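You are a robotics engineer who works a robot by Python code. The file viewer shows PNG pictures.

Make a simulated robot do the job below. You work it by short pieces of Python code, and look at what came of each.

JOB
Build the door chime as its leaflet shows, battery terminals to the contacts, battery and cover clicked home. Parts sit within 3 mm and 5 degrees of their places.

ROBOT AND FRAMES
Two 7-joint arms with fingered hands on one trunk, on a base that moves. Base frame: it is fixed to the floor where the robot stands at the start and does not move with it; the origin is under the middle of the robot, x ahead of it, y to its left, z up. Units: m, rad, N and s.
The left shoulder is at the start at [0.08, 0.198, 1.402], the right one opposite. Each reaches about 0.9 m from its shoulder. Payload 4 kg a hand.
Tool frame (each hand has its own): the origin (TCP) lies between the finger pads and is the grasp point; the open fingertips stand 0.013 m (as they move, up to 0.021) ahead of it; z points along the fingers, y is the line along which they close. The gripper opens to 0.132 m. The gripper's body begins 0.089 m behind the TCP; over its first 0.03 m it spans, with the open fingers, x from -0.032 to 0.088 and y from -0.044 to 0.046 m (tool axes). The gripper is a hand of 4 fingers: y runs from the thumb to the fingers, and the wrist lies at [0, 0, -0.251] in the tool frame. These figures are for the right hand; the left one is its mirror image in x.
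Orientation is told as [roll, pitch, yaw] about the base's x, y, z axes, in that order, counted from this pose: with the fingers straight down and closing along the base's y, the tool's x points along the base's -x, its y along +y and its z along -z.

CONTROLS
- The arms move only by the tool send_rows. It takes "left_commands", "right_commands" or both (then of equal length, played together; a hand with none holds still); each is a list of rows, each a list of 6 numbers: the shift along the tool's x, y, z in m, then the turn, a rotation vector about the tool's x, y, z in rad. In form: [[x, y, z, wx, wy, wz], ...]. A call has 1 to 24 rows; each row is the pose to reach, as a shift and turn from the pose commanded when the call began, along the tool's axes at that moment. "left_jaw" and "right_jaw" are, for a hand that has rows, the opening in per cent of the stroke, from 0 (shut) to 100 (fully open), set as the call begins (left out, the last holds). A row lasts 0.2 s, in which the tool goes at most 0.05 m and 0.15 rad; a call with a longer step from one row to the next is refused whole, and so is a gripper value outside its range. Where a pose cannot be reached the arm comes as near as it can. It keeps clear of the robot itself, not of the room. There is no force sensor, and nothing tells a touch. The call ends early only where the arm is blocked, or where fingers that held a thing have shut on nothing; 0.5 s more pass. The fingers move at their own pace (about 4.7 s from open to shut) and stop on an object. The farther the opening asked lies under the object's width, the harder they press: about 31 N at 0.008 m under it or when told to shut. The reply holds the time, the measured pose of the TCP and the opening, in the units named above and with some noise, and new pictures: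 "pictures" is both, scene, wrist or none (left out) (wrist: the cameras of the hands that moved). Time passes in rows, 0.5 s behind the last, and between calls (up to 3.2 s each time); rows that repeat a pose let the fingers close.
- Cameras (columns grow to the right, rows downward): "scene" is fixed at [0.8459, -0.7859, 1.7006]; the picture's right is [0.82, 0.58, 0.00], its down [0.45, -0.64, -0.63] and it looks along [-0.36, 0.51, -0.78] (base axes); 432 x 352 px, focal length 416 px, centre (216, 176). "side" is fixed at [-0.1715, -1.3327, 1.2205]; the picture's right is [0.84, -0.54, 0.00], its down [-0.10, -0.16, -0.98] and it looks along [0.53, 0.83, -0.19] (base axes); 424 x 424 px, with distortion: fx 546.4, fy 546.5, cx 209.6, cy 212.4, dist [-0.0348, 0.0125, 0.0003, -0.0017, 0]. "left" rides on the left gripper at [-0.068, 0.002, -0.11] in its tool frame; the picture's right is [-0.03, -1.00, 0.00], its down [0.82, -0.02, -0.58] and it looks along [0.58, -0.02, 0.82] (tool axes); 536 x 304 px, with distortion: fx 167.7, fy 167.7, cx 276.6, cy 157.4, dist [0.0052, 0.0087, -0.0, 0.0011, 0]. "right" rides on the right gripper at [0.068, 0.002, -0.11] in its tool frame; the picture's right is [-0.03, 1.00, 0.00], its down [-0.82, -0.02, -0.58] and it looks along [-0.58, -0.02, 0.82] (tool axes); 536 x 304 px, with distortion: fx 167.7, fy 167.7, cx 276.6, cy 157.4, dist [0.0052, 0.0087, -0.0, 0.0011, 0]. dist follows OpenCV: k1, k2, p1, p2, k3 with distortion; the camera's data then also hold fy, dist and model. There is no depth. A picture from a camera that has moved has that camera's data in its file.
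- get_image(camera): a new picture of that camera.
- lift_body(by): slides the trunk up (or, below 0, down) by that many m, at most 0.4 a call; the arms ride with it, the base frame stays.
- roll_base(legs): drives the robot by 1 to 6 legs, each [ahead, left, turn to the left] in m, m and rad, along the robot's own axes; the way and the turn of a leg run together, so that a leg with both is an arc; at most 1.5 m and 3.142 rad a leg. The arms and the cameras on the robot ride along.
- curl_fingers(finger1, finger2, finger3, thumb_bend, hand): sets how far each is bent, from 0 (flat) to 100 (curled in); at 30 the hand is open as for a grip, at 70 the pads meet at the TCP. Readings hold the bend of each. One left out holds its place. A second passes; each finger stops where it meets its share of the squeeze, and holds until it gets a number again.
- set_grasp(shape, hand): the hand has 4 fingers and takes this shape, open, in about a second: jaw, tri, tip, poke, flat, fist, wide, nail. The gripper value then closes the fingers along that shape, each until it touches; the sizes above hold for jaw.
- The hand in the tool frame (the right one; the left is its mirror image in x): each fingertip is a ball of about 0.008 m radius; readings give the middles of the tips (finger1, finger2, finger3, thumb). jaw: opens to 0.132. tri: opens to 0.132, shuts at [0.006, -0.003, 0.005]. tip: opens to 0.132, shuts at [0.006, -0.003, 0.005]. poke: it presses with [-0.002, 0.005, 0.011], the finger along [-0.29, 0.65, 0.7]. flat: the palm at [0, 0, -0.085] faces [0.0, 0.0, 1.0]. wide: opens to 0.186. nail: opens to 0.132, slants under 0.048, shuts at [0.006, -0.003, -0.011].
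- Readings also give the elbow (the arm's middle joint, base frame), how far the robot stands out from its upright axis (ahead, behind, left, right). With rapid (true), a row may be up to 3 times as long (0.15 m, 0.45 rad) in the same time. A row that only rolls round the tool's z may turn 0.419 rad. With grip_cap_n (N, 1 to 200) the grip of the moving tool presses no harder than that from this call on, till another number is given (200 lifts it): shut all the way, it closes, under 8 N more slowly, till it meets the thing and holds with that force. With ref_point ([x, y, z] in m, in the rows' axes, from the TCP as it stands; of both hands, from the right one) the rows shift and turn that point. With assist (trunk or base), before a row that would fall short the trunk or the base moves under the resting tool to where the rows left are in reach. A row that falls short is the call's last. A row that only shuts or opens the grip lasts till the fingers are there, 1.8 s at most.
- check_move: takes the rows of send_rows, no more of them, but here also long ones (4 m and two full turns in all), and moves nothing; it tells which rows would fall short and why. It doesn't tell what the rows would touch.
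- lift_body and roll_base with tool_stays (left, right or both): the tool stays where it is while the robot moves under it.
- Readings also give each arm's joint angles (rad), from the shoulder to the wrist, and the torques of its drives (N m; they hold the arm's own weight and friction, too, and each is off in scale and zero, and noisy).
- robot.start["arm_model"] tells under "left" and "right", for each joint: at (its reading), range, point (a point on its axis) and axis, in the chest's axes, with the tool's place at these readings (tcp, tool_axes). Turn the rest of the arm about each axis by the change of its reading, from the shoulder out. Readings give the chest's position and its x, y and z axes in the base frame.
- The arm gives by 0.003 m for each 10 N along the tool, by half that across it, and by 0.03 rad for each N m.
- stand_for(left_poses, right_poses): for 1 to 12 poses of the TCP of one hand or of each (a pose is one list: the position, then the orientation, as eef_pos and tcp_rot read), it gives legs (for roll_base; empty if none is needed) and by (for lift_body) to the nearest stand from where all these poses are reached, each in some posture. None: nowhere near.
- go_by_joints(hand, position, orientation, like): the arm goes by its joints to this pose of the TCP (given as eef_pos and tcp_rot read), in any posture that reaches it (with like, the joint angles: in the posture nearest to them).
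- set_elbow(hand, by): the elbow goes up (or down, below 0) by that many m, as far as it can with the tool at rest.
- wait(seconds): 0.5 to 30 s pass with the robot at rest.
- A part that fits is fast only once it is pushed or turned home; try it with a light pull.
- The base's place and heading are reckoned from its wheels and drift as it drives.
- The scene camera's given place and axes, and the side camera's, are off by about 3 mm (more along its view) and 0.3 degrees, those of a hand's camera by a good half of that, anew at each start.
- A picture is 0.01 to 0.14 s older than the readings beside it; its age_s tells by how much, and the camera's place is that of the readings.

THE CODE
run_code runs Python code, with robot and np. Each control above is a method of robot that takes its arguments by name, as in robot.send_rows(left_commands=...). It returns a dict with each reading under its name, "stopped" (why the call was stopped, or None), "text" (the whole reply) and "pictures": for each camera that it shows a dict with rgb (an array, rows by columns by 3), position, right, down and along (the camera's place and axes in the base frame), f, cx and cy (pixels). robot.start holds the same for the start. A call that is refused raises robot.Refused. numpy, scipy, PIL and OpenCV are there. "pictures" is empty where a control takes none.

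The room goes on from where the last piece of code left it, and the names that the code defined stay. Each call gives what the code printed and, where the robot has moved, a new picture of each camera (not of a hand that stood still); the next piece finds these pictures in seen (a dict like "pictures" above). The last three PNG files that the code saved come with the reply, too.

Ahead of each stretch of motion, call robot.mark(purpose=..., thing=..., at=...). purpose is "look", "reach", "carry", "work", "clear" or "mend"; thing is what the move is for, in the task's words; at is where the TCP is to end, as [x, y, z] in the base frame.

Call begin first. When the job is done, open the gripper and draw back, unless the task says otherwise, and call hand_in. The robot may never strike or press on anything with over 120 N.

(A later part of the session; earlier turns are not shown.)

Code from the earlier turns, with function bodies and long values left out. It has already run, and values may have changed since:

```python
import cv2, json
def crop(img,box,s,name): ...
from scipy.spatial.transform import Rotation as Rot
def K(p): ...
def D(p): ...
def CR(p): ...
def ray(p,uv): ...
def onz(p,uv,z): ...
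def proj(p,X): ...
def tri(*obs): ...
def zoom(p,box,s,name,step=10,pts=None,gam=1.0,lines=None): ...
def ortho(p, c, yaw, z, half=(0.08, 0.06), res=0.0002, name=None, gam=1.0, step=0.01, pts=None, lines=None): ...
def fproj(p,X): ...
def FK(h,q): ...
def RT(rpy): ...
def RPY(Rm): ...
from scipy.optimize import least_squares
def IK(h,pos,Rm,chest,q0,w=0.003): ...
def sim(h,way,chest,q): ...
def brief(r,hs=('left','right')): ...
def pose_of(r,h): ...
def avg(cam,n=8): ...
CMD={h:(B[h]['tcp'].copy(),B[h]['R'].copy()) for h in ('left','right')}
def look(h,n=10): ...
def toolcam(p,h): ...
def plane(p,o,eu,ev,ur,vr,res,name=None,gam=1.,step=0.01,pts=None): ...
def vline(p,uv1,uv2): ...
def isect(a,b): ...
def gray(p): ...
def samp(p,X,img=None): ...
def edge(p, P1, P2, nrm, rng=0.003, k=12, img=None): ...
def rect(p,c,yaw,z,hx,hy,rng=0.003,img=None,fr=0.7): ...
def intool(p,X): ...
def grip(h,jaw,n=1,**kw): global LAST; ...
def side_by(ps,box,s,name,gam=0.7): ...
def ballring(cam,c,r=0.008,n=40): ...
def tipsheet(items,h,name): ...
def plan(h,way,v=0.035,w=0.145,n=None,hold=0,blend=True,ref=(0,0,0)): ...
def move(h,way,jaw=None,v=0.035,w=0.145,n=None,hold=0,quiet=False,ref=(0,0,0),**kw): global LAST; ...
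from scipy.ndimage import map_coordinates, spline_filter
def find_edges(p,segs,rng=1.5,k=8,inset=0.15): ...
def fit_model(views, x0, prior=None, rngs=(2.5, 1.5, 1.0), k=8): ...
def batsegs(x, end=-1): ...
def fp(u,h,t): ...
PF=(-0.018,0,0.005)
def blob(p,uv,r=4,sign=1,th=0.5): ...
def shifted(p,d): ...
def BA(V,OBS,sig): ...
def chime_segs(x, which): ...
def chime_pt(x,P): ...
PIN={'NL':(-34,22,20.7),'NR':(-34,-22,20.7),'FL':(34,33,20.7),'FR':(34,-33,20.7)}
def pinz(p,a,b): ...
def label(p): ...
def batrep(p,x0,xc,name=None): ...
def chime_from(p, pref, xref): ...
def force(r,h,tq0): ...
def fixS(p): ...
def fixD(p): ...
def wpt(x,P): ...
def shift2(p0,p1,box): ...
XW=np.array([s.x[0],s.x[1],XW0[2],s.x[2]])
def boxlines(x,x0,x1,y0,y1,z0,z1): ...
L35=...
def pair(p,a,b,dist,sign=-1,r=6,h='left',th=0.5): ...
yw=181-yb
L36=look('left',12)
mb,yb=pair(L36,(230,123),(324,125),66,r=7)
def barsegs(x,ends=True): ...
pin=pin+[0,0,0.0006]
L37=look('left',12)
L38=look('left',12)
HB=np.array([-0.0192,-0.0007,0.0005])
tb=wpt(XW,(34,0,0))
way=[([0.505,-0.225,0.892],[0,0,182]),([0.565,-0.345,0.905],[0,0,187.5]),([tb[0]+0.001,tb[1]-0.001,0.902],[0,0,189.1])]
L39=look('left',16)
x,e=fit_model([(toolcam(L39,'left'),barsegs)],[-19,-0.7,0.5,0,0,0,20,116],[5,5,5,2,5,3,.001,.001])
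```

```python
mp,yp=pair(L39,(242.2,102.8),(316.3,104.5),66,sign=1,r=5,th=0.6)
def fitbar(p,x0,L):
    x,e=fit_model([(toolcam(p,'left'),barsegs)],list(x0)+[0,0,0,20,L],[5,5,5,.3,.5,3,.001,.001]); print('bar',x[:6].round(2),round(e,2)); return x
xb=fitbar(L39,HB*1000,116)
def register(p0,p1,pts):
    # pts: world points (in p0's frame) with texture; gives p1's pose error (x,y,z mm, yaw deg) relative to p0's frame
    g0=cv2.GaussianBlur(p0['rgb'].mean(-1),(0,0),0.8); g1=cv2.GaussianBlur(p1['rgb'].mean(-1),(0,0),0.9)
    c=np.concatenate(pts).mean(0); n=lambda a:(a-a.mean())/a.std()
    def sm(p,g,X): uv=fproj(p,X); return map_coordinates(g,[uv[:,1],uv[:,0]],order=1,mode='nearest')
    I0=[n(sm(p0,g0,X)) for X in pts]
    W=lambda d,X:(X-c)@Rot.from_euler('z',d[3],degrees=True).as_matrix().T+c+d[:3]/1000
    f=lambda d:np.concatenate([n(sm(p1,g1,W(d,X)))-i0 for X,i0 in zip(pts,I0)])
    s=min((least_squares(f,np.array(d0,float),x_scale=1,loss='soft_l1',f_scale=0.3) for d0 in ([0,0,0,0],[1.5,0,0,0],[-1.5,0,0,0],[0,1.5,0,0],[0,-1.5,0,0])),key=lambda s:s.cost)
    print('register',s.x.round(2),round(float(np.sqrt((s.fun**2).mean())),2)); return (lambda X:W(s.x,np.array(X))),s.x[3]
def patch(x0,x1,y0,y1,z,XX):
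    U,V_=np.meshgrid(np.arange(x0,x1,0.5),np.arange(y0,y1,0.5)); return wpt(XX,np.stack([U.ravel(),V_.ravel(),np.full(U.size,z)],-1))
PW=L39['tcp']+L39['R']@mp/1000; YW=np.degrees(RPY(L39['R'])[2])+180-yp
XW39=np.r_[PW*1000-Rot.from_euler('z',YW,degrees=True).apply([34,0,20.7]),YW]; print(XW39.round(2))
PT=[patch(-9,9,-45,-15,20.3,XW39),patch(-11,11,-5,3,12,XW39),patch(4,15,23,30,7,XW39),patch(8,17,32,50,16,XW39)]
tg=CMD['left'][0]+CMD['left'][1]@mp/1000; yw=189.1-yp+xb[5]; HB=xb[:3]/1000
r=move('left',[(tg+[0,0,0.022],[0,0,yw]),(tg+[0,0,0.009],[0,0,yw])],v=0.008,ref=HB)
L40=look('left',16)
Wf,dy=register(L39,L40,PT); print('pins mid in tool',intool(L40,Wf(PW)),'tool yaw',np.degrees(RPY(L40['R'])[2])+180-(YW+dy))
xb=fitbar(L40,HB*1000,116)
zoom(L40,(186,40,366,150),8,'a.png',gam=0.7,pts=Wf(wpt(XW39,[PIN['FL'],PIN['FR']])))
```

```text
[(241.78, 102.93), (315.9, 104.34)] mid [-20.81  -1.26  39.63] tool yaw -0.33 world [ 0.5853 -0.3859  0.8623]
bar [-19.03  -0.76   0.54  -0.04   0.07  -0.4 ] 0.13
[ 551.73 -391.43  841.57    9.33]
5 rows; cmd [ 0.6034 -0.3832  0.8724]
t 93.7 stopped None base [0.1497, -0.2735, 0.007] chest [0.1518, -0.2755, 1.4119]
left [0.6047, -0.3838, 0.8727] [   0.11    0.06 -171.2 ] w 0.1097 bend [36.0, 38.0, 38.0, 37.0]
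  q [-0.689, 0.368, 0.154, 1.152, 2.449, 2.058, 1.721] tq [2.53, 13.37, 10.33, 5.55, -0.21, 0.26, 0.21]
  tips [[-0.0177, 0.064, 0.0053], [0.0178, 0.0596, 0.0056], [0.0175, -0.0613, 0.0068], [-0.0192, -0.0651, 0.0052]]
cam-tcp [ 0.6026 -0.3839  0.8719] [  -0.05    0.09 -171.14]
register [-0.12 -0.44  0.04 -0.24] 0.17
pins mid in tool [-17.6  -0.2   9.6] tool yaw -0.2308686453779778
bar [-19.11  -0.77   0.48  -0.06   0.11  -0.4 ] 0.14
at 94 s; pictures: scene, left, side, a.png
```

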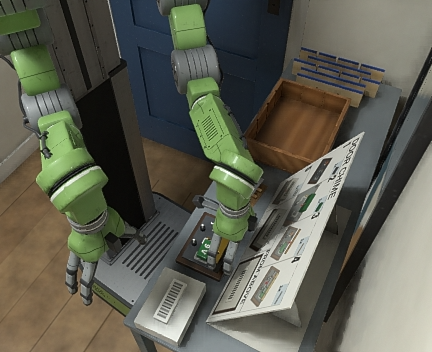

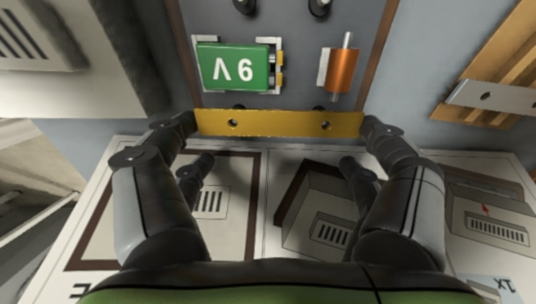

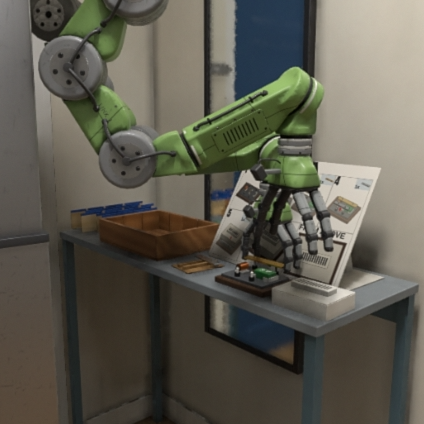

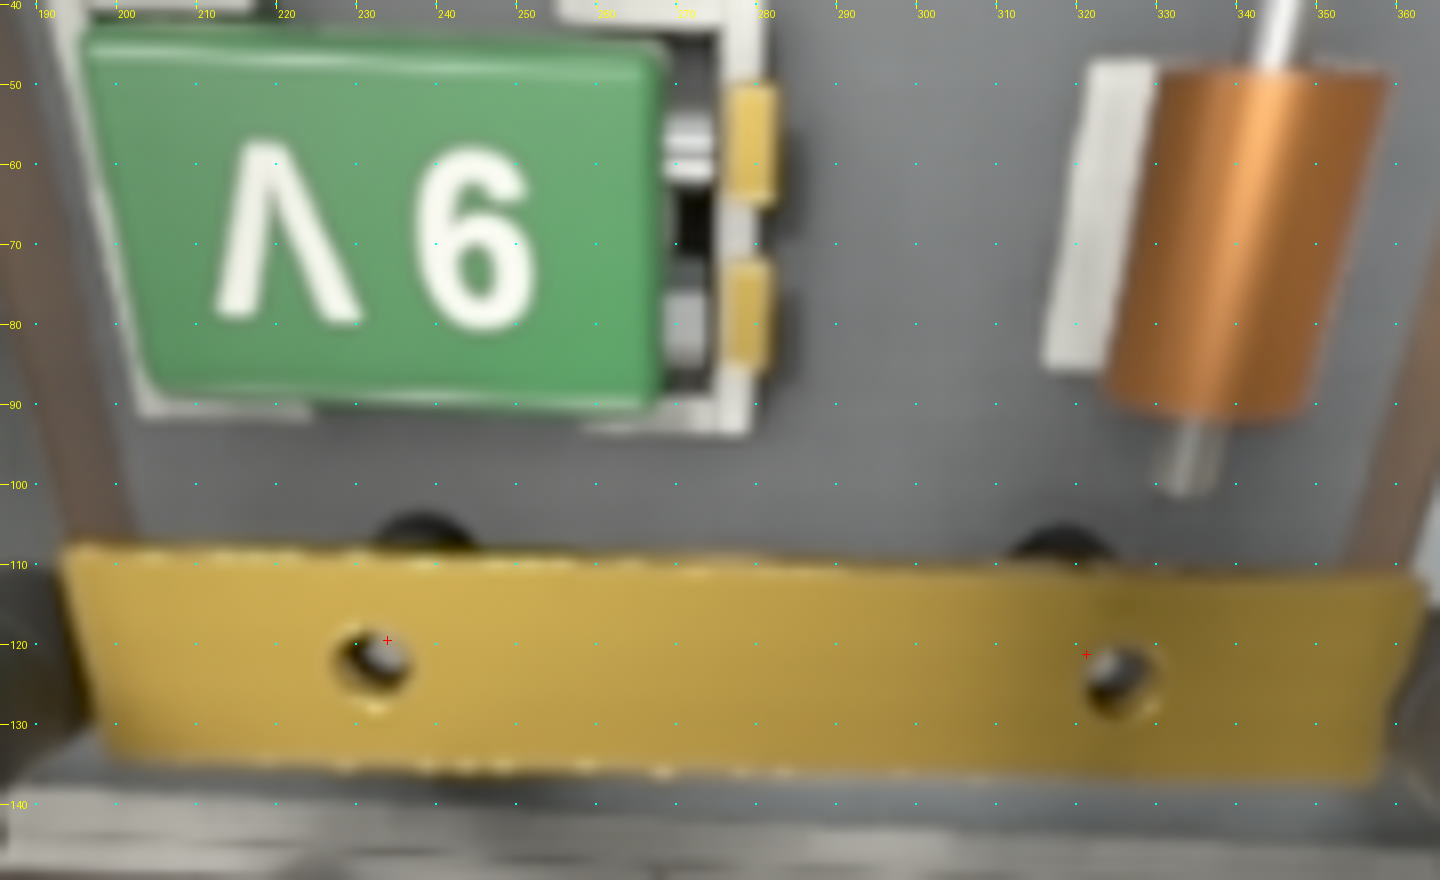

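```python
tg=tg+CMD['left'][1]@np.array([0.0012,0.0005,0]); yw-=0.1
robot.mark(purpose='carry',thing='brass tone bar',at=[0.6046,-0.3835,0.856])
r=move('left',[(tg+[0,0,0.005],[0,0,yw])],n=3,ref=HB)
L41=look('left',16); TQ1=np.array(r['left_joint torques'])
Wf,dy=register(L39,L41,PT); print('pins mid in tool',intool(L41,Wf(PW)),'tool yaw',np.degrees(RPY(L41['R'])[2])+180-(YW+dy))
xb=fitbar(L41,HB*1000,116)
zoom(L41,(206,90,346,145),10,'a.png',gam=0.7,pts=Wf(wpt(XW39,[PIN['FL'],PIN['FR']])))
```

```text
3 rows; cmd [ 0.6047 -0.3835  0.8684]
t 94.8 stopped None base [0.1497, -0.2735, 0.007] chest [0.1518, -0.2754, 1.4119]
left [0.6049, -0.3846, 0.8686] [   0.11    0.06 -171.2 ] w 0.1097 bend [36.0, 38.0, 38.0, 37.0]
  q [-0.688, 0.375, 0.147, 1.141, 2.457, 2.042, 1.728] tq [1.82, 13.07, 10.44, 5.76, -0.25, 0.33, 0.27]
  tips [[-0.0177, 0.064, 0.0053], [0.0178, 0.0596, 0.0056], [0.0175, -0.0613, 0.0068], [-0.0192, -0.0651, 0.0052]]
cam-tcp [ 0.6043 -0.383   0.8683] [   0.03   -0.06 -171.18]
register [-0.1   0.58 -0.83 -0.21] 0.18
pins mid in tool [-19.2  -0.5   6.9] tool yaw -0.3090583843705996
bar [-19.12  -0.76   0.49  -0.06   0.11  -0.44] 0.16
at 95 s; pictures: scene, side, a.png
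```

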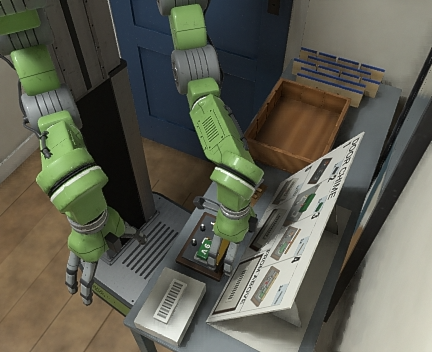

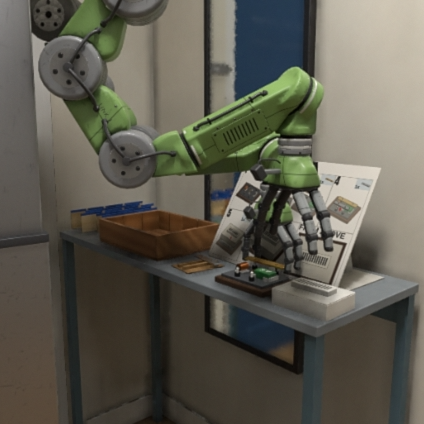

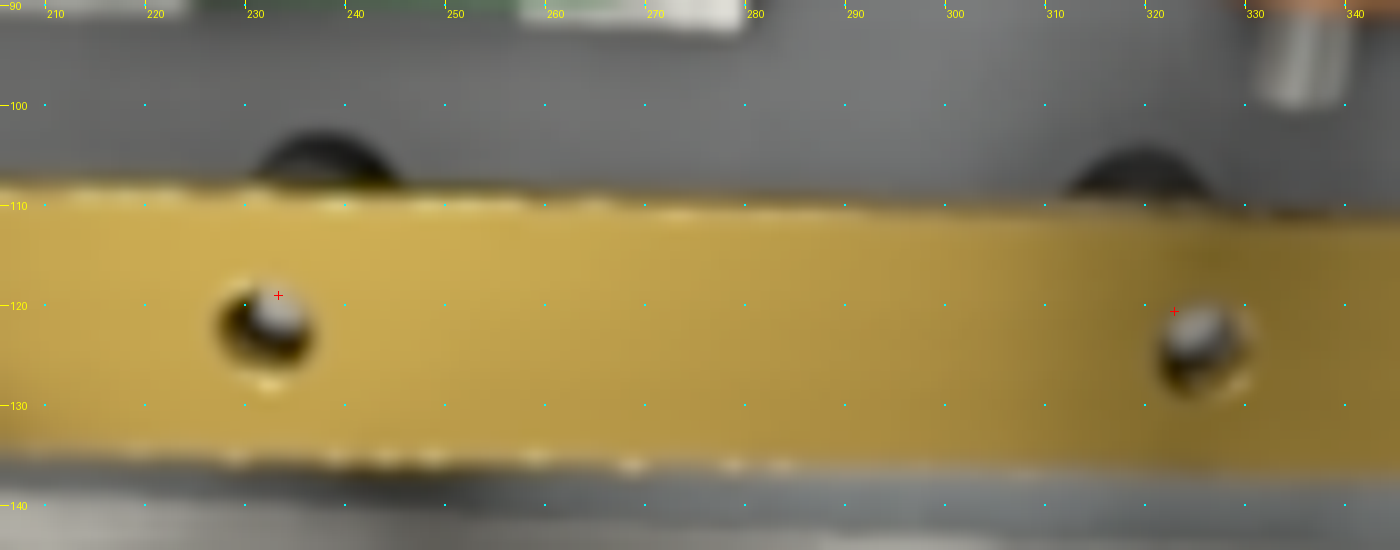

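```python
r=move('left',[(tg+[-0.0002,0,-0.0062],[0,0,yw])],v=0.002,ref=HB); force(r,'left',TQ1)
L42=look('left',16)
Wf,dy=register(L39,L42,PT); print('pins mid in tool',intool(L42,Wf(PW)),'tool yaw',np.degrees(RPY(L42['R'])[2])+180-(YW+dy))
xb=fitbar(L42,HB*1000,116)
zoom(L42,(186,85,366,150),8,'a.png',gam=0.7,pts=Wf(wpt(XW39,[PIN['FL'],PIN['FR']])))
zoom(avg('side',8),(225,245,305,300),15,'b.png',gam=0.7)
```

```text
7 rows; cmd [ 0.6045 -0.3835  0.8572]
t 96.4 stopped None base [0.1497, -0.2734, 0.007] chest [0.1519, -0.2754, 1.4119]
left [0.6033, -0.384, 0.8562] [   0.11    0.06 -171.2 ] w 0.1097 bend [36.0, 38.0, 38.0, 37.0]
  q [-0.689, 0.387, 0.122, 1.119, 2.485, 1.99, 1.758] tq [1.79, 13.65, 9.98, 5.79, -0.12, 0.31, 0.24]
  tips [[-0.0182, 0.0629, 0.004], [0.0178, 0.0596, 0.0056], [0.0175, -0.0613, 0.0068], [-0.0192, -0.0651, 0.0052]]
force on hand [-0.2  0.6  0.5]
cam-tcp [ 0.6044 -0.3844  0.856 ] [   0.04   -0.05 -171.2 ]
register [ 1.14 -0.53 -1.26 -0.02] 0.29
pins mid in tool [-18.1  -0.7  -5. ] tool yaw -0.5121310071345526
bar [-18.97  -0.75   0.22  -0.06  -0.09  -0.31] 0.09
at 96 s; pictures: scene, left, side, a.png, b.png
```

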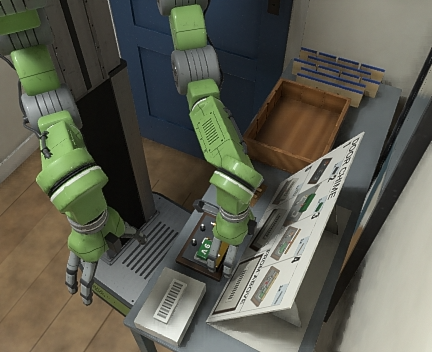

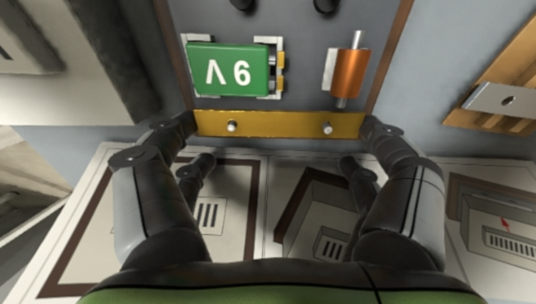

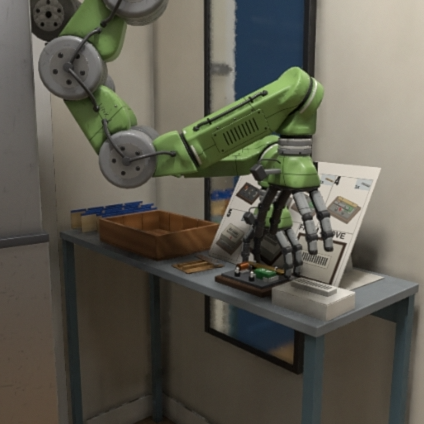

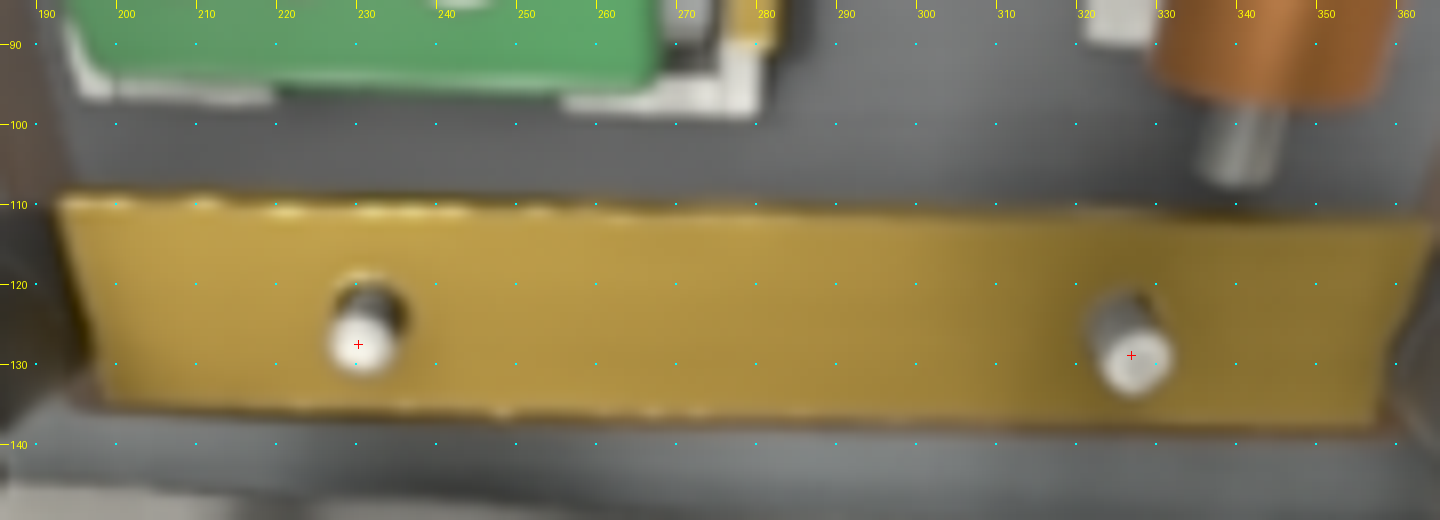

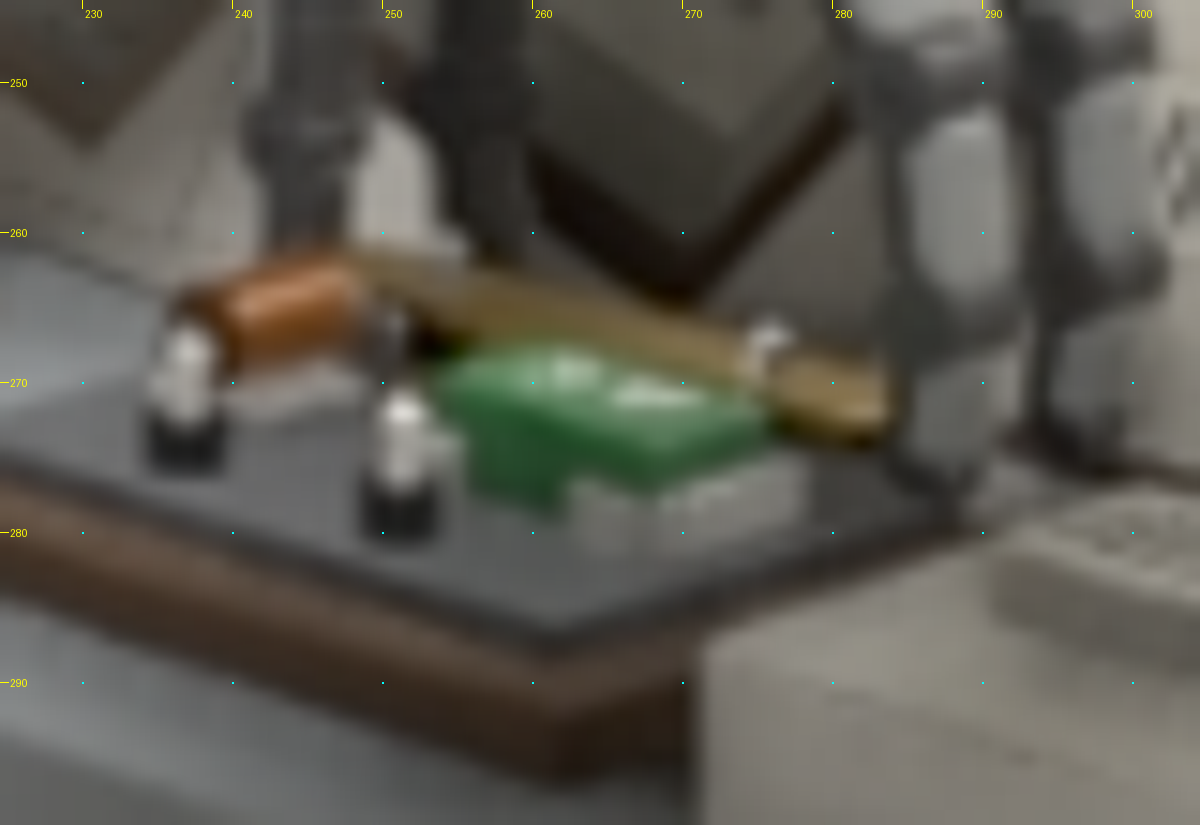

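```python
robot.mark(purpose='clear',thing='brass tone bar',at=[0.6045,-0.3835,0.885])
r=move('left',[(tg+[-0.0002,0,-0.007],[0,0,yw])],n=1,hold=4,ref=HB,jaw=0.128)
L43=look('left',12); xb=fitbar(L43,[-19,-0.7,0],116)
zoom(L43,(186,85,366,150),8,'a.png',gam=0.7)
if r['left_fingertips'][0][1]>0.068 and r['left_fingertips'][3][1]<-0.068:
    way=[([0.602,-0.381,0.886],[0,0,189]),([0.56,-0.29,0.897],[0,0,185]),([0.528,-0.205,0.88],[0,0,181]),([0.527,-0.2015,0.862],[0,0,180.7])]
    robot.mark(purpose='reach',thing='steel tone bar',at=[0.527,-0.2015,0.839])
    r=move('left',way,v=0.022)
    L44=look('left',12)
    uv=fproj(L44,np.array([[0.5435,-0.2223,0.837],[0.543,-0.1783,0.837]]))
    ms,ys=pair(L44,uv[0],uv[1],44,r=6); xs=fitbar(L44,ms,92)
    zoom(L44,(186,105,366,175),8,'b.png',gam=0.8,lines=[L44['tcp']+np.array(s)@L44['R'].T for s in barsegs(xs)])
    zoom(avg('scene',8),(165,205,255,290),12,'c.png')
```

```text
5 rows; cmd [ 0.6045 -0.3835  0.8564]
t 98.4 stopped None base [0.1497, -0.2735, 0.007] chest [0.1517, -0.2754, 1.4119]
left [0.6044, -0.3841, 0.8564] [   0.11    0.06 -171.2 ] w 0.1291 bend [31.0, 31.0, 31.0, 31.0]
  q [-0.689, 0.389, 0.12, 1.117, 2.489, 1.984, 1.759] tq [2.1, 13.26, 9.92, 5.2, -0.29, 0.31, 0.23]
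  tips [[-0.0178, 0.0725, 0.0056], [0.0175, 0.0719, 0.0062], [0.0188, -0.0719, 0.0057], [-0.0181, -0.0717, 0.0055]]
cam-tcp [ 0.6037 -0.3831  0.856 ] [   0.15    0.01 -171.1 ]
bar [-19.47  -1.15  -0.02   0.     0.25   0.03] 0.12
13 rows; cmd [ 0.527  -0.2015  0.862 ]
t 101.5 stopped None base [0.1497, -0.2735, 0.007] chest [0.1511, -0.2737, 1.4121]
left [0.5273, -0.2014, 0.8626] [   0.06    0.   -179.05] w 0.1291 bend [31.0, 31.0, 31.0, 31.0]
  q [-0.396, -0.232, 0.342, 1.669, 2.353, 2.22, 1.192] tq [1.56, 5.31, 7.72, 5.71, -0.38, 0.29, 0.29]
  tips [[-0.0178, 0.0725, 0.0056], [0.0175, 0.0719, 0.0062], [0.0188, -0.0719, 0.0057], [-0.0181, -0.0717, 0.0055]]
cam-tcp [ 0.5257 -0.2     0.8608] [   0.14    0.03 -179.09]
[(252.42, 148.9), (298.52, 150.11)] mid [18.28  0.82 24.97] tool yaw 0.23 world [ 0.544  -0.2006  0.8359]
bar [17.84  0.75 24.85 -0.03 -0.03  0.14] 0.08
at 101 s; pictures: scene, left, side, a.png, b.png, c.png
```

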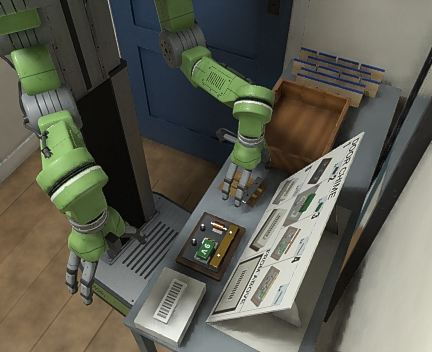

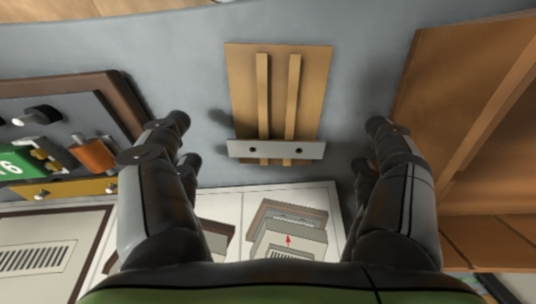

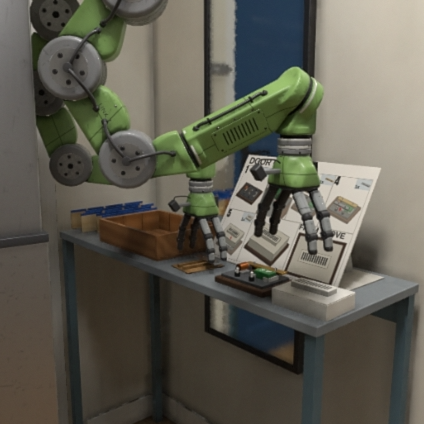

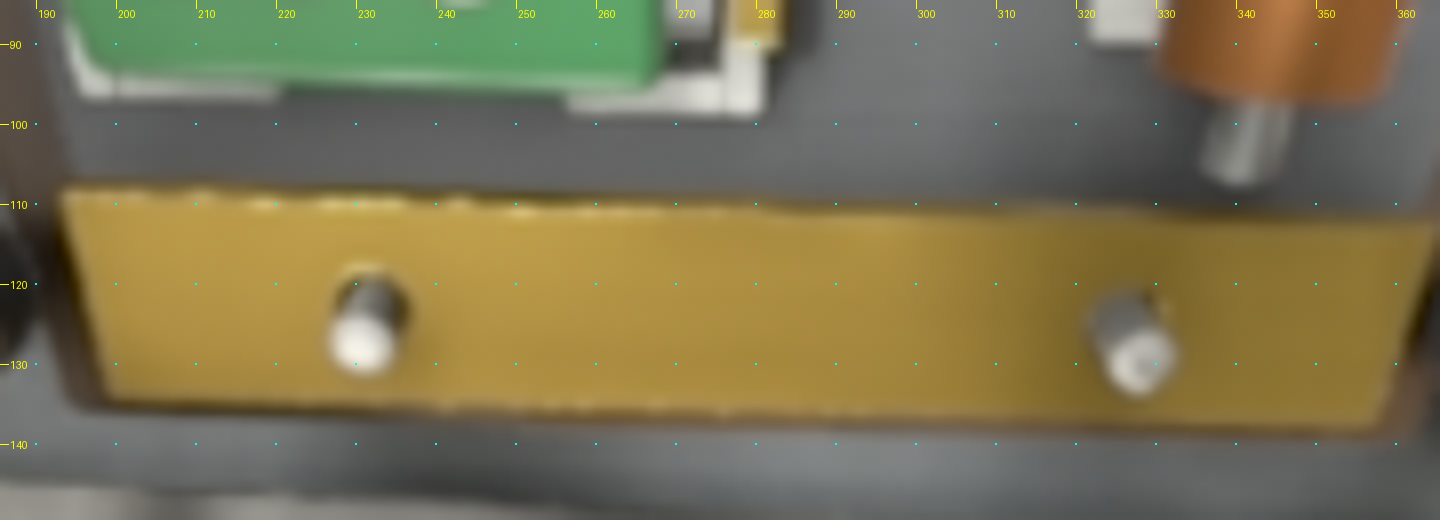

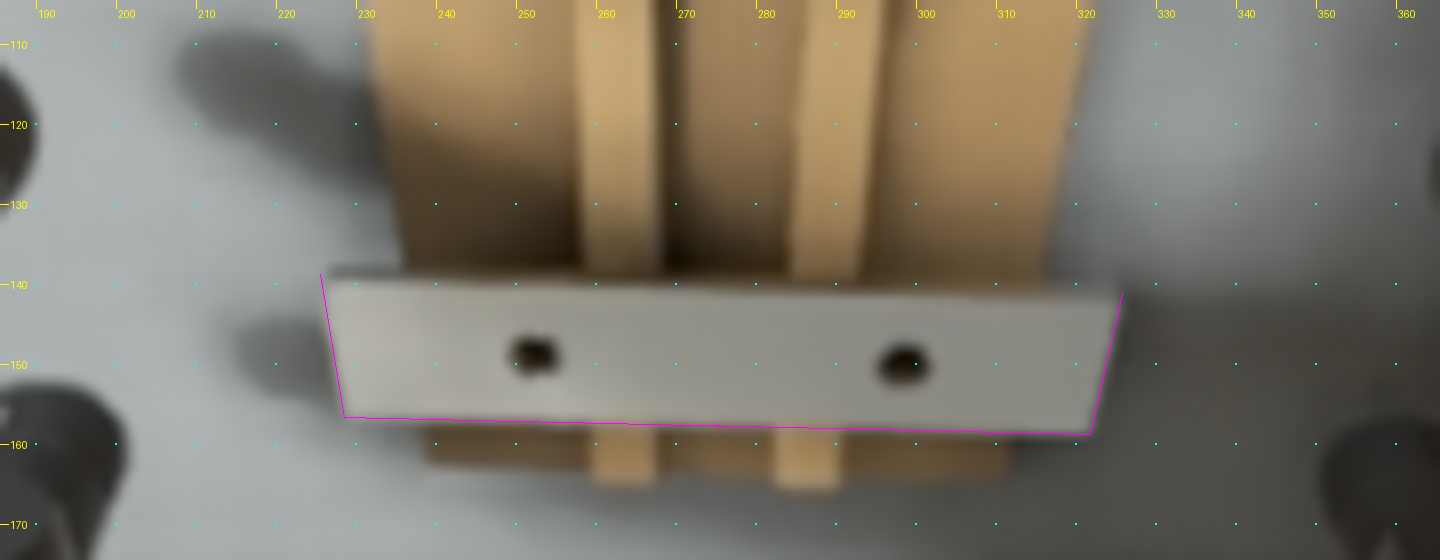

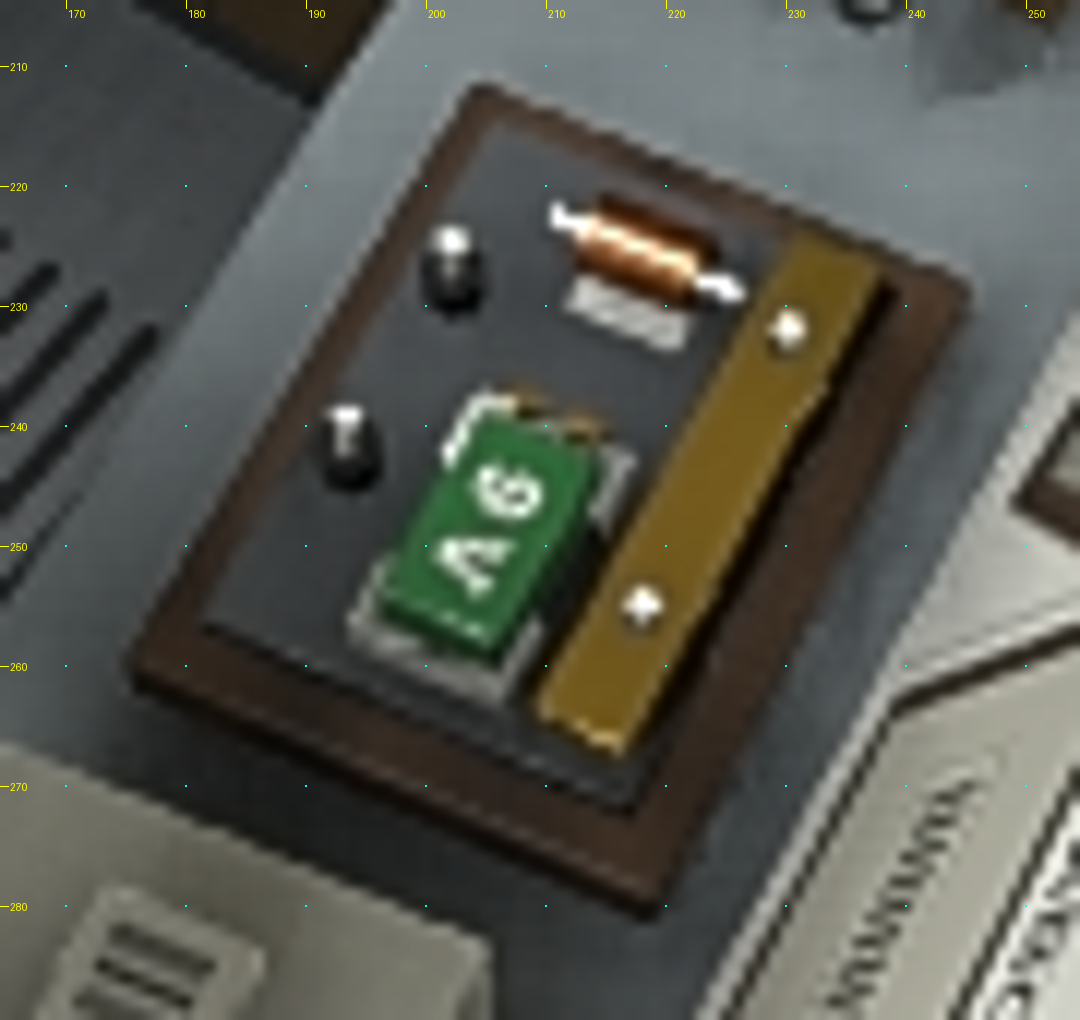

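```python
tgt=CMD['left'][0]+CMD['left'][1]@np.array([0.0000,0.0008,0.0222])
robot.mark(purpose='reach',thing='steel tone bar',at=tgt.tolist())
r=move('left',[(tgt,[0,0,180.55])],v=0.006,jaw=0.103)
L45=look('left',12); xs=fitbar(L45,[18,0,2.7],92)
zoom(L45,(186,125,366,195),8,'a.png',gam=0.8,lines=[L45['tcp']+np.array(s)@L45['R'].T for s in barsegs(xs)])
if 1.2<xs[2]<3.9 and abs(xs[0]-18)<2:
    r=grip('left',0.0875,n=7,grip_cap_n=12)
    robot.mark(purpose='carry',thing='steel tone bar',at=[0.5,-0.399,0.858])
    r=move('left',[(tgt+[0,0,0.02],[0,0,180.55])],v=0.008)
    L46=look('left',12); xs=fitbar(L46,xs[:3],92)
    zoom(L46,(186,125,366,195),8,'b.png',gam=0.8)
```

```text
5 rows; cmd [ 0.527  -0.2023  0.8398]
t 103.0 stopped None base [0.1497, -0.2734, 0.007] chest [0.1509, -0.2737, 1.4121]
left [0.5274, -0.2022, 0.8394] [   0.17   -0.06 -179.51] w 0.1002 bend [40.0, 40.0, 40.0, 40.0]
  q [-0.401, -0.208, 0.291, 1.63, 2.414, 2.121, 1.25] tq [2.0, 5.52, 7.69, 5.61, -0.28, 0.21, 0.28]
  tips [[-0.0184, 0.0582, 0.0052], [0.018, 0.0578, 0.0055], [0.0173, -0.0586, 0.0047], [-0.0178, -0.0597, 0.0045]]
cam-tcp [ 0.527  -0.2006  0.8399] [   0.08    0.04 -179.63]
bar [18.07 -0.67  2.57  0.08  0.02 -0.2 ] 0.09
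t 105.4 stopped None base [0.1497, -0.2735, 0.007] chest [0.151, -0.2737, 1.4121]
left [0.5275, -0.2023, 0.8395] [   0.17    0.06 -179.51] w 0.0888 bend [43.0, 43.0, 43.0, 43.0]
  q [-0.401, -0.208, 0.291, 1.63, 2.414, 2.119, 1.25] tq [2.09, 5.85, 7.72, 5.24, -0.3, 0.27, 0.26]
  tips [[-0.0181, 0.0521, 0.0055], [0.0184, 0.0535, 0.0058], [0.0182, -0.0534, 0.005], [-0.0179, -0.0519, 0.0047]]
4 rows; cmd [ 0.527  -0.2023  0.8598]
t 106.6 stopped None base [0.1497, -0.2734, 0.007] chest [0.151, -0.2736, 1.4121]
left [0.5289, -0.2012, 0.859] [   0.17    0.06 -179.51] w 0.0882 bend [43.0, 43.0, 43.0, 43.0]
  q [-0.4, -0.229, 0.337, 1.663, 2.361, 2.208, 1.194] tq [1.87, 6.26, 7.74, 5.34, -0.29, 0.27, 0.29]
  tips [[-0.0181, 0.0521, 0.0055], [0.0185, 0.052, 0.005], [0.018, -0.0514, 0.0052], [-0.0179, -0.0519, 0.0047]]
cam-tcp [ 0.5272 -0.2008  0.8595] [   0.12    0.07 -179.55]
bar [18.45  0.02  3.09  0.06 -0.01  0.11] 0.16
at 107 s; pictures: scene, left, side, a.png, b.png
```

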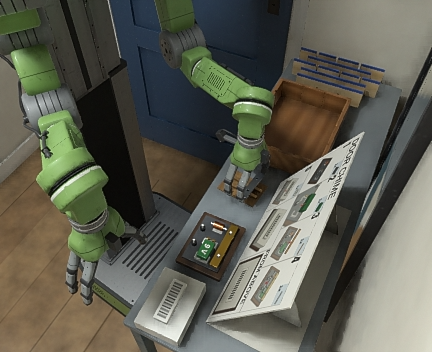

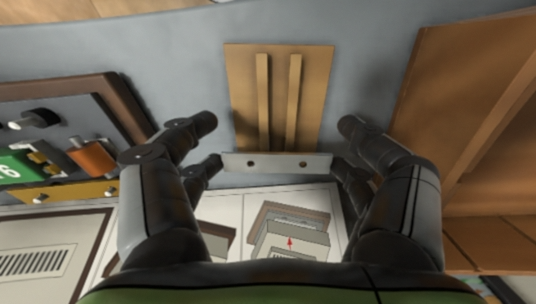

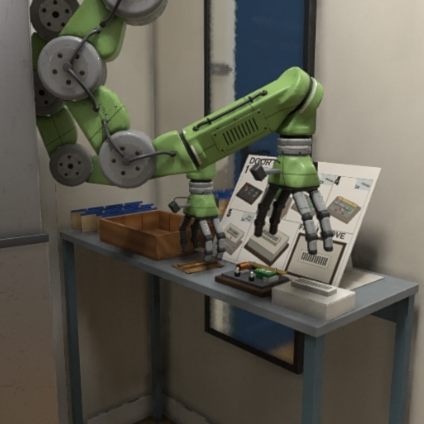

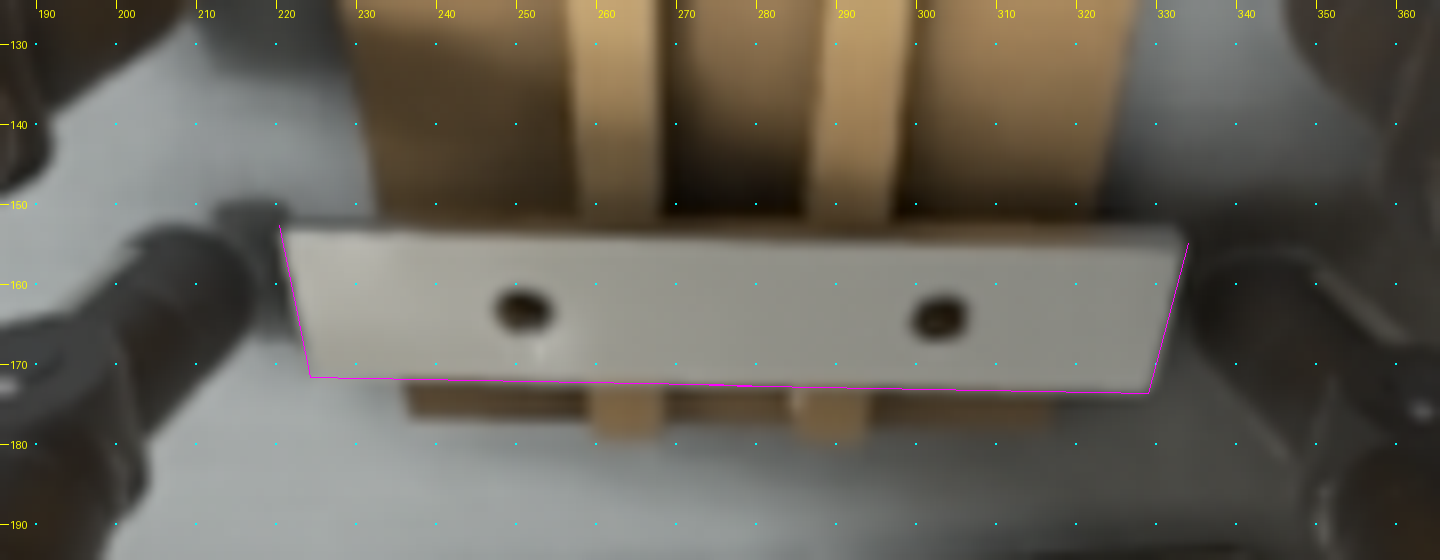

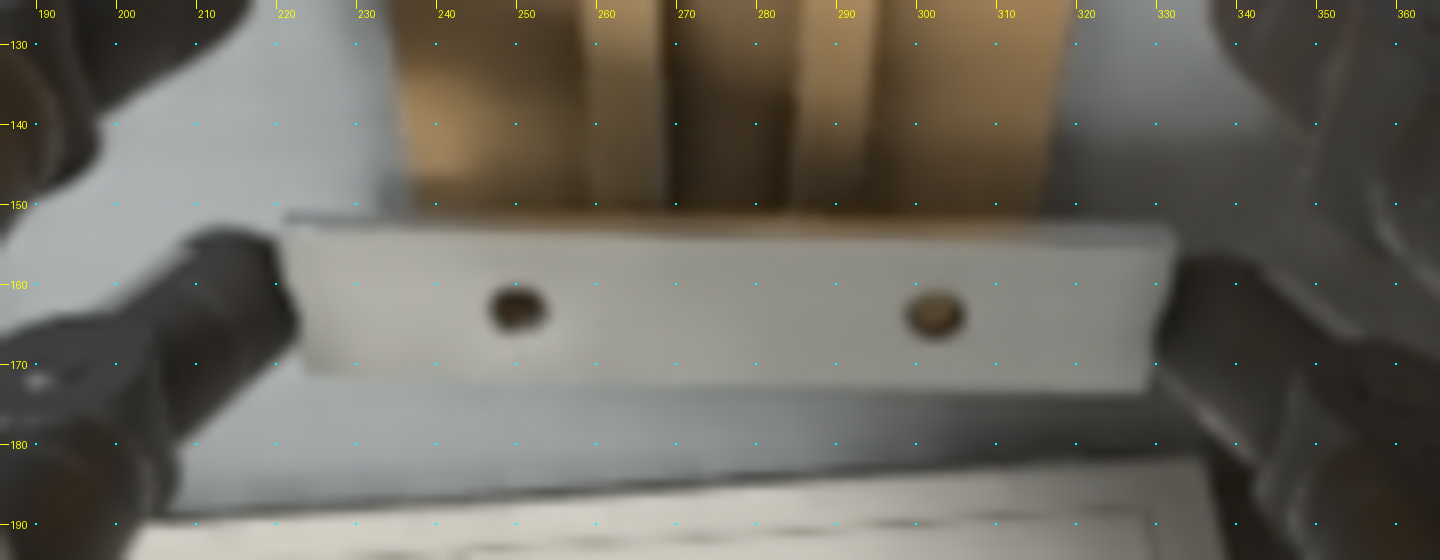

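```python
HS=np.array([0.0183,0.0,0.0028]); tb=wpt(XW39,(-34,0,20.7)); print(tb)
way=[([0.541,-0.225,0.888],[0,0,181.5]),([0.524,-0.35,0.898],[0,0,187.5]),([tb[0]+0.0003,tb[1]-0.0005,0.8905],[0,0,189.3])]
robot.mark(purpose='carry',thing='steel tone bar',at=[tb[0]-0.018,tb[1]-0.003,0.859])
r=move('left',way,v=0.025,ref=HS)
L47=look('left',16)
uv=fproj(L47,wpt(XW39,[PIN['NR'],PIN['NL']]))
mp,yp=pair(L47,uv[0],uv[1],44,sign=1,r=4,th=0.6); xs=fitbar(L47,HS*1000,92); mh,yh=pair(L47,(250.3,163),(302.5,164),44,r=6)
zoom(L47,(196,110,356,210),9,'a.png',gam=0.7,pts=wpt(XW39,list(PIN.values())))
```

```text
[ 0.51817877 -0.39694856  0.86227468]
10 rows; cmd [ 0.5004 -0.4004  0.8933]
t 109.1 stopped None base [0.1497, -0.2735, 0.007] chest [0.1514, -0.275, 1.4116]
left [0.5003, -0.401, 0.8932] [  -0.17   -0.06 -170.8 ] w 0.0877 bend [43.0, 43.0, 43.0, 43.0]
  q [-0.881, 0.12, 0.274, 1.428, 2.297, 2.302, 1.766] tq [2.52, 10.83, 9.2, 5.3, -0.23, 0.25, 0.3]
  tips [[-0.0181, 0.0521, 0.0055], [0.0185, 0.052, 0.005], [0.018, -0.0514, 0.0052], [-0.0179, -0.0519, 0.0047]]
cam-tcp [ 0.4985 -0.4     0.8926] [  -0.22    0.02 -170.85]
[(254.95, 146.9), (298.31, 144.93)] mid [20.66 -0.23 35.47] tool yaw -4.36 world [ 0.5188 -0.3963  0.8572]
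bar [18.77  0.23  3.3   0.01 -0.08 -0.07] 0.15
[(250.12, 163.05), (302.29, 164.3)] mid [17.97  0.06  2.35] tool yaw 0.42 world [ 0.5162 -0.3972  0.8903]
at 109 s; pictures: scene, left, side, a.png
```

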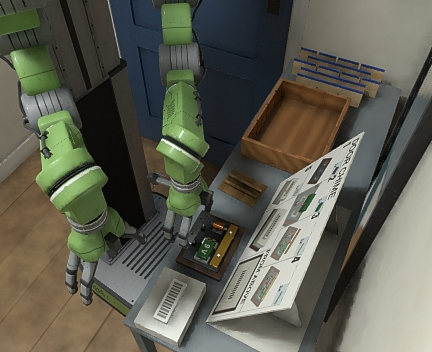

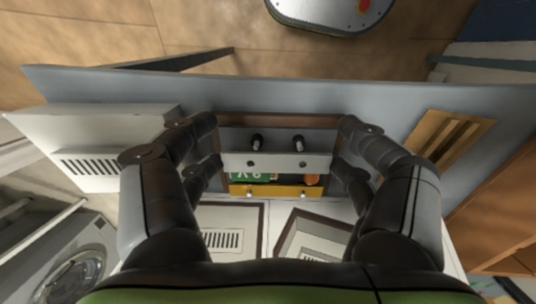

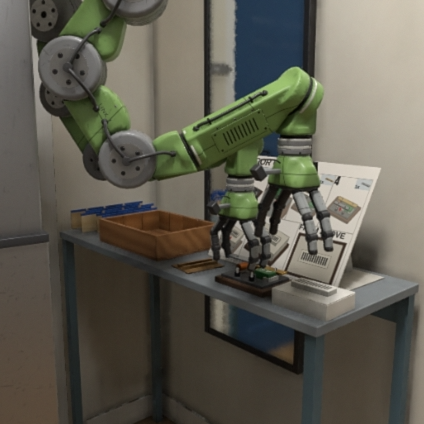

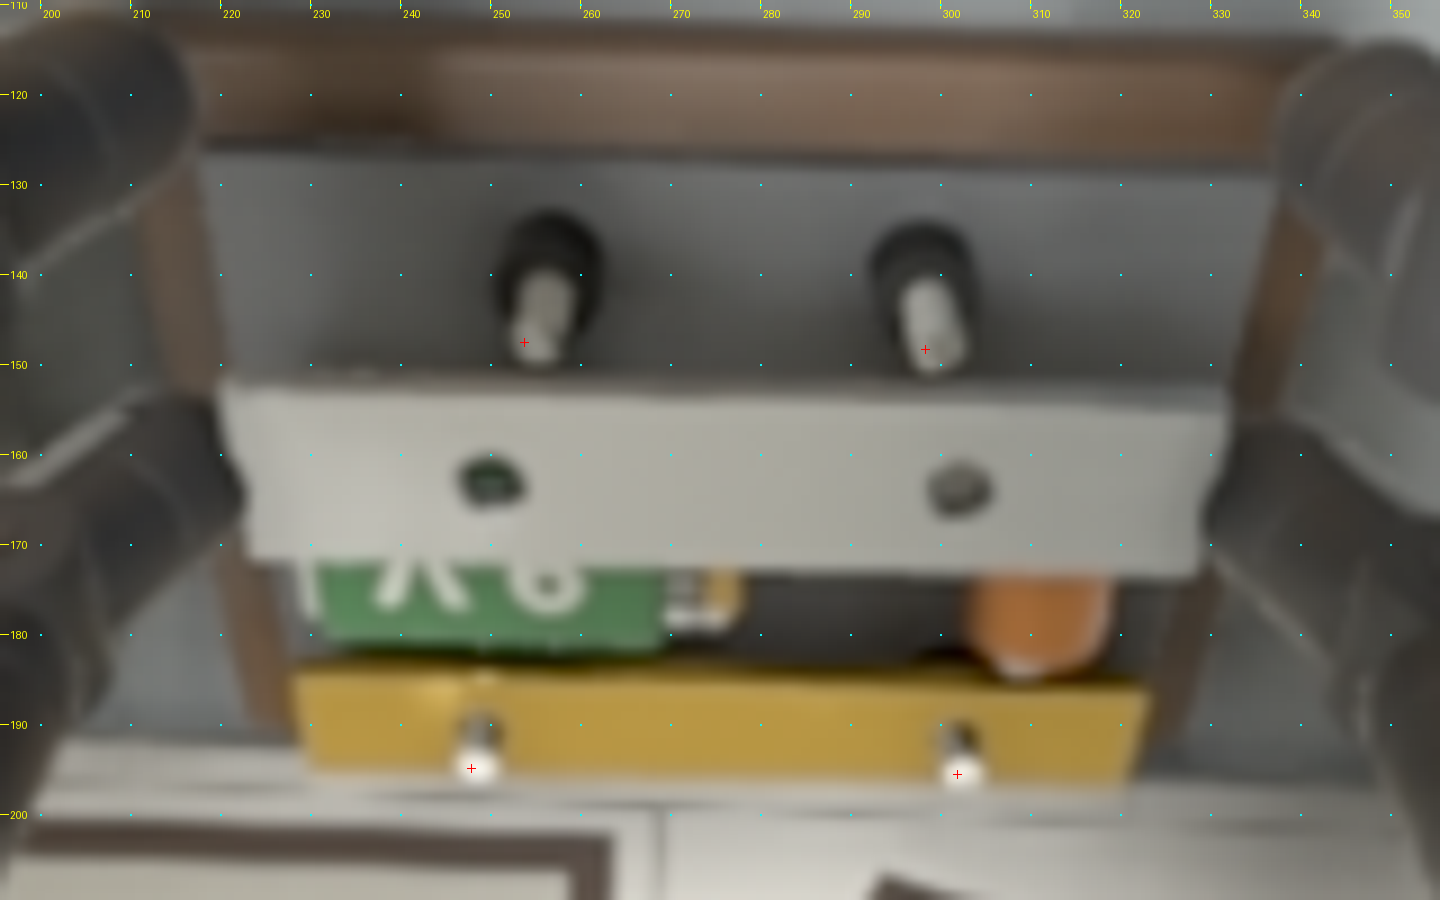

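```python
ob={'NR':(254.9,147.6),'NL':(299.6,148.4),'FR':blob(L47,(248.3,194.6),3.5),'FL':blob(L47,(302.2,195.4),3.5)}
s=least_squares(lambda x:np.r_[np.concatenate([fproj(L47,wpt(x,PIN[k]))[0]-uv for k,uv in ob.items()]),(x-XW39)*[.1,.1,.2,.5]],XW39); XW47=s.x; print(XW47.round(2),s.fun.round(2))
PW=wpt(XW47,(-34,0,20.7)); mp=intool(L47,PW); yp=np.degrees(RPY(L47['R'])[2])+180-XW47[3]; print(mp,yp)
PT2=[patch(-59,-41,-20,35,-3,XW47),patch(-43,-38,14,30,4,XW47),patch(-43,-38,-30,-14,4,XW47),patch(28,40,27,39,20,XW47),patch(28,40,-39,-27,20,XW47),patch(30,46,50,62,15.5,XW47),patch(30,46,-62,-50,15.5,XW47)]
HS=np.array([0.0182,0.0001,0.0027])
tg=CMD['left'][0]+CMD['left'][1]@mp/1000; yw=189.3-yp+0.1
r=move('left',[(tg+[0,0,0.016],[0,0,yw]),(tg+[0,0,0.0065],[0,0,yw])],v=0.007,ref=HS); TQ1=np.array(r['left_joint torques'])
L48=look('left',16)
Wf,dy=register(L47,L48,PT2); print('pins mid in tool',intool(L48,Wf(PW)),'tool yaw',np.degrees(RPY(L48['R'])[2])+180-(XW47[3]+dy))
xs=fitbar(L48,HS*1000,92)
zoom(L48,(206,120,346,215),10,'a.png',gam=0.7,pts=Wf(wpt(XW47,list(PIN.values()))))
```

```text
[ 551.69 -390.48  841.42    9.04] [ 0.   -0.08 -0.15  0.06  0.   -0.07  0.17  0.09 -0.    0.1  -0.03 -0.15]
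[20.  -0.9 30.5] 0.10745001990257563
5 rows; cmd [ 0.502  -0.3991  0.872 ]
t 110.6 stopped None base [0.1497, -0.2735, 0.007] chest [0.1515, -0.2749, 1.4116]
left [0.5015, -0.3995, 0.8721] [  -0.06   -0.11 -170.86] w 0.0882 bend [43.0, 43.0, 43.0, 43.0]
  q [-0.874, 0.134, 0.225, 1.403, 2.363, 2.201, 1.826] tq [2.08, 10.18, 9.64, 5.83, -0.26, 0.33, 0.23]
  tips [[-0.0181, 0.0521, 0.0055], [0.0185, 0.052, 0.005], [0.018, -0.0514, 0.0052], [-0.0179, -0.0519, 0.0047]]
cam-tcp [ 0.4997 -0.3981  0.872 ] [  -0.17   -0.04 -170.98]
register [-1.08  0.03  0.78 -0.33] 0.47
pins mid in tool [17.4  0.4  9.1] tool yaw 0.31352000725645723
bar [18.83  0.01  3.65 -0.01 -0.02 -0.33] 0.1
at 111 s; pictures: scene, left, side, a.png
```

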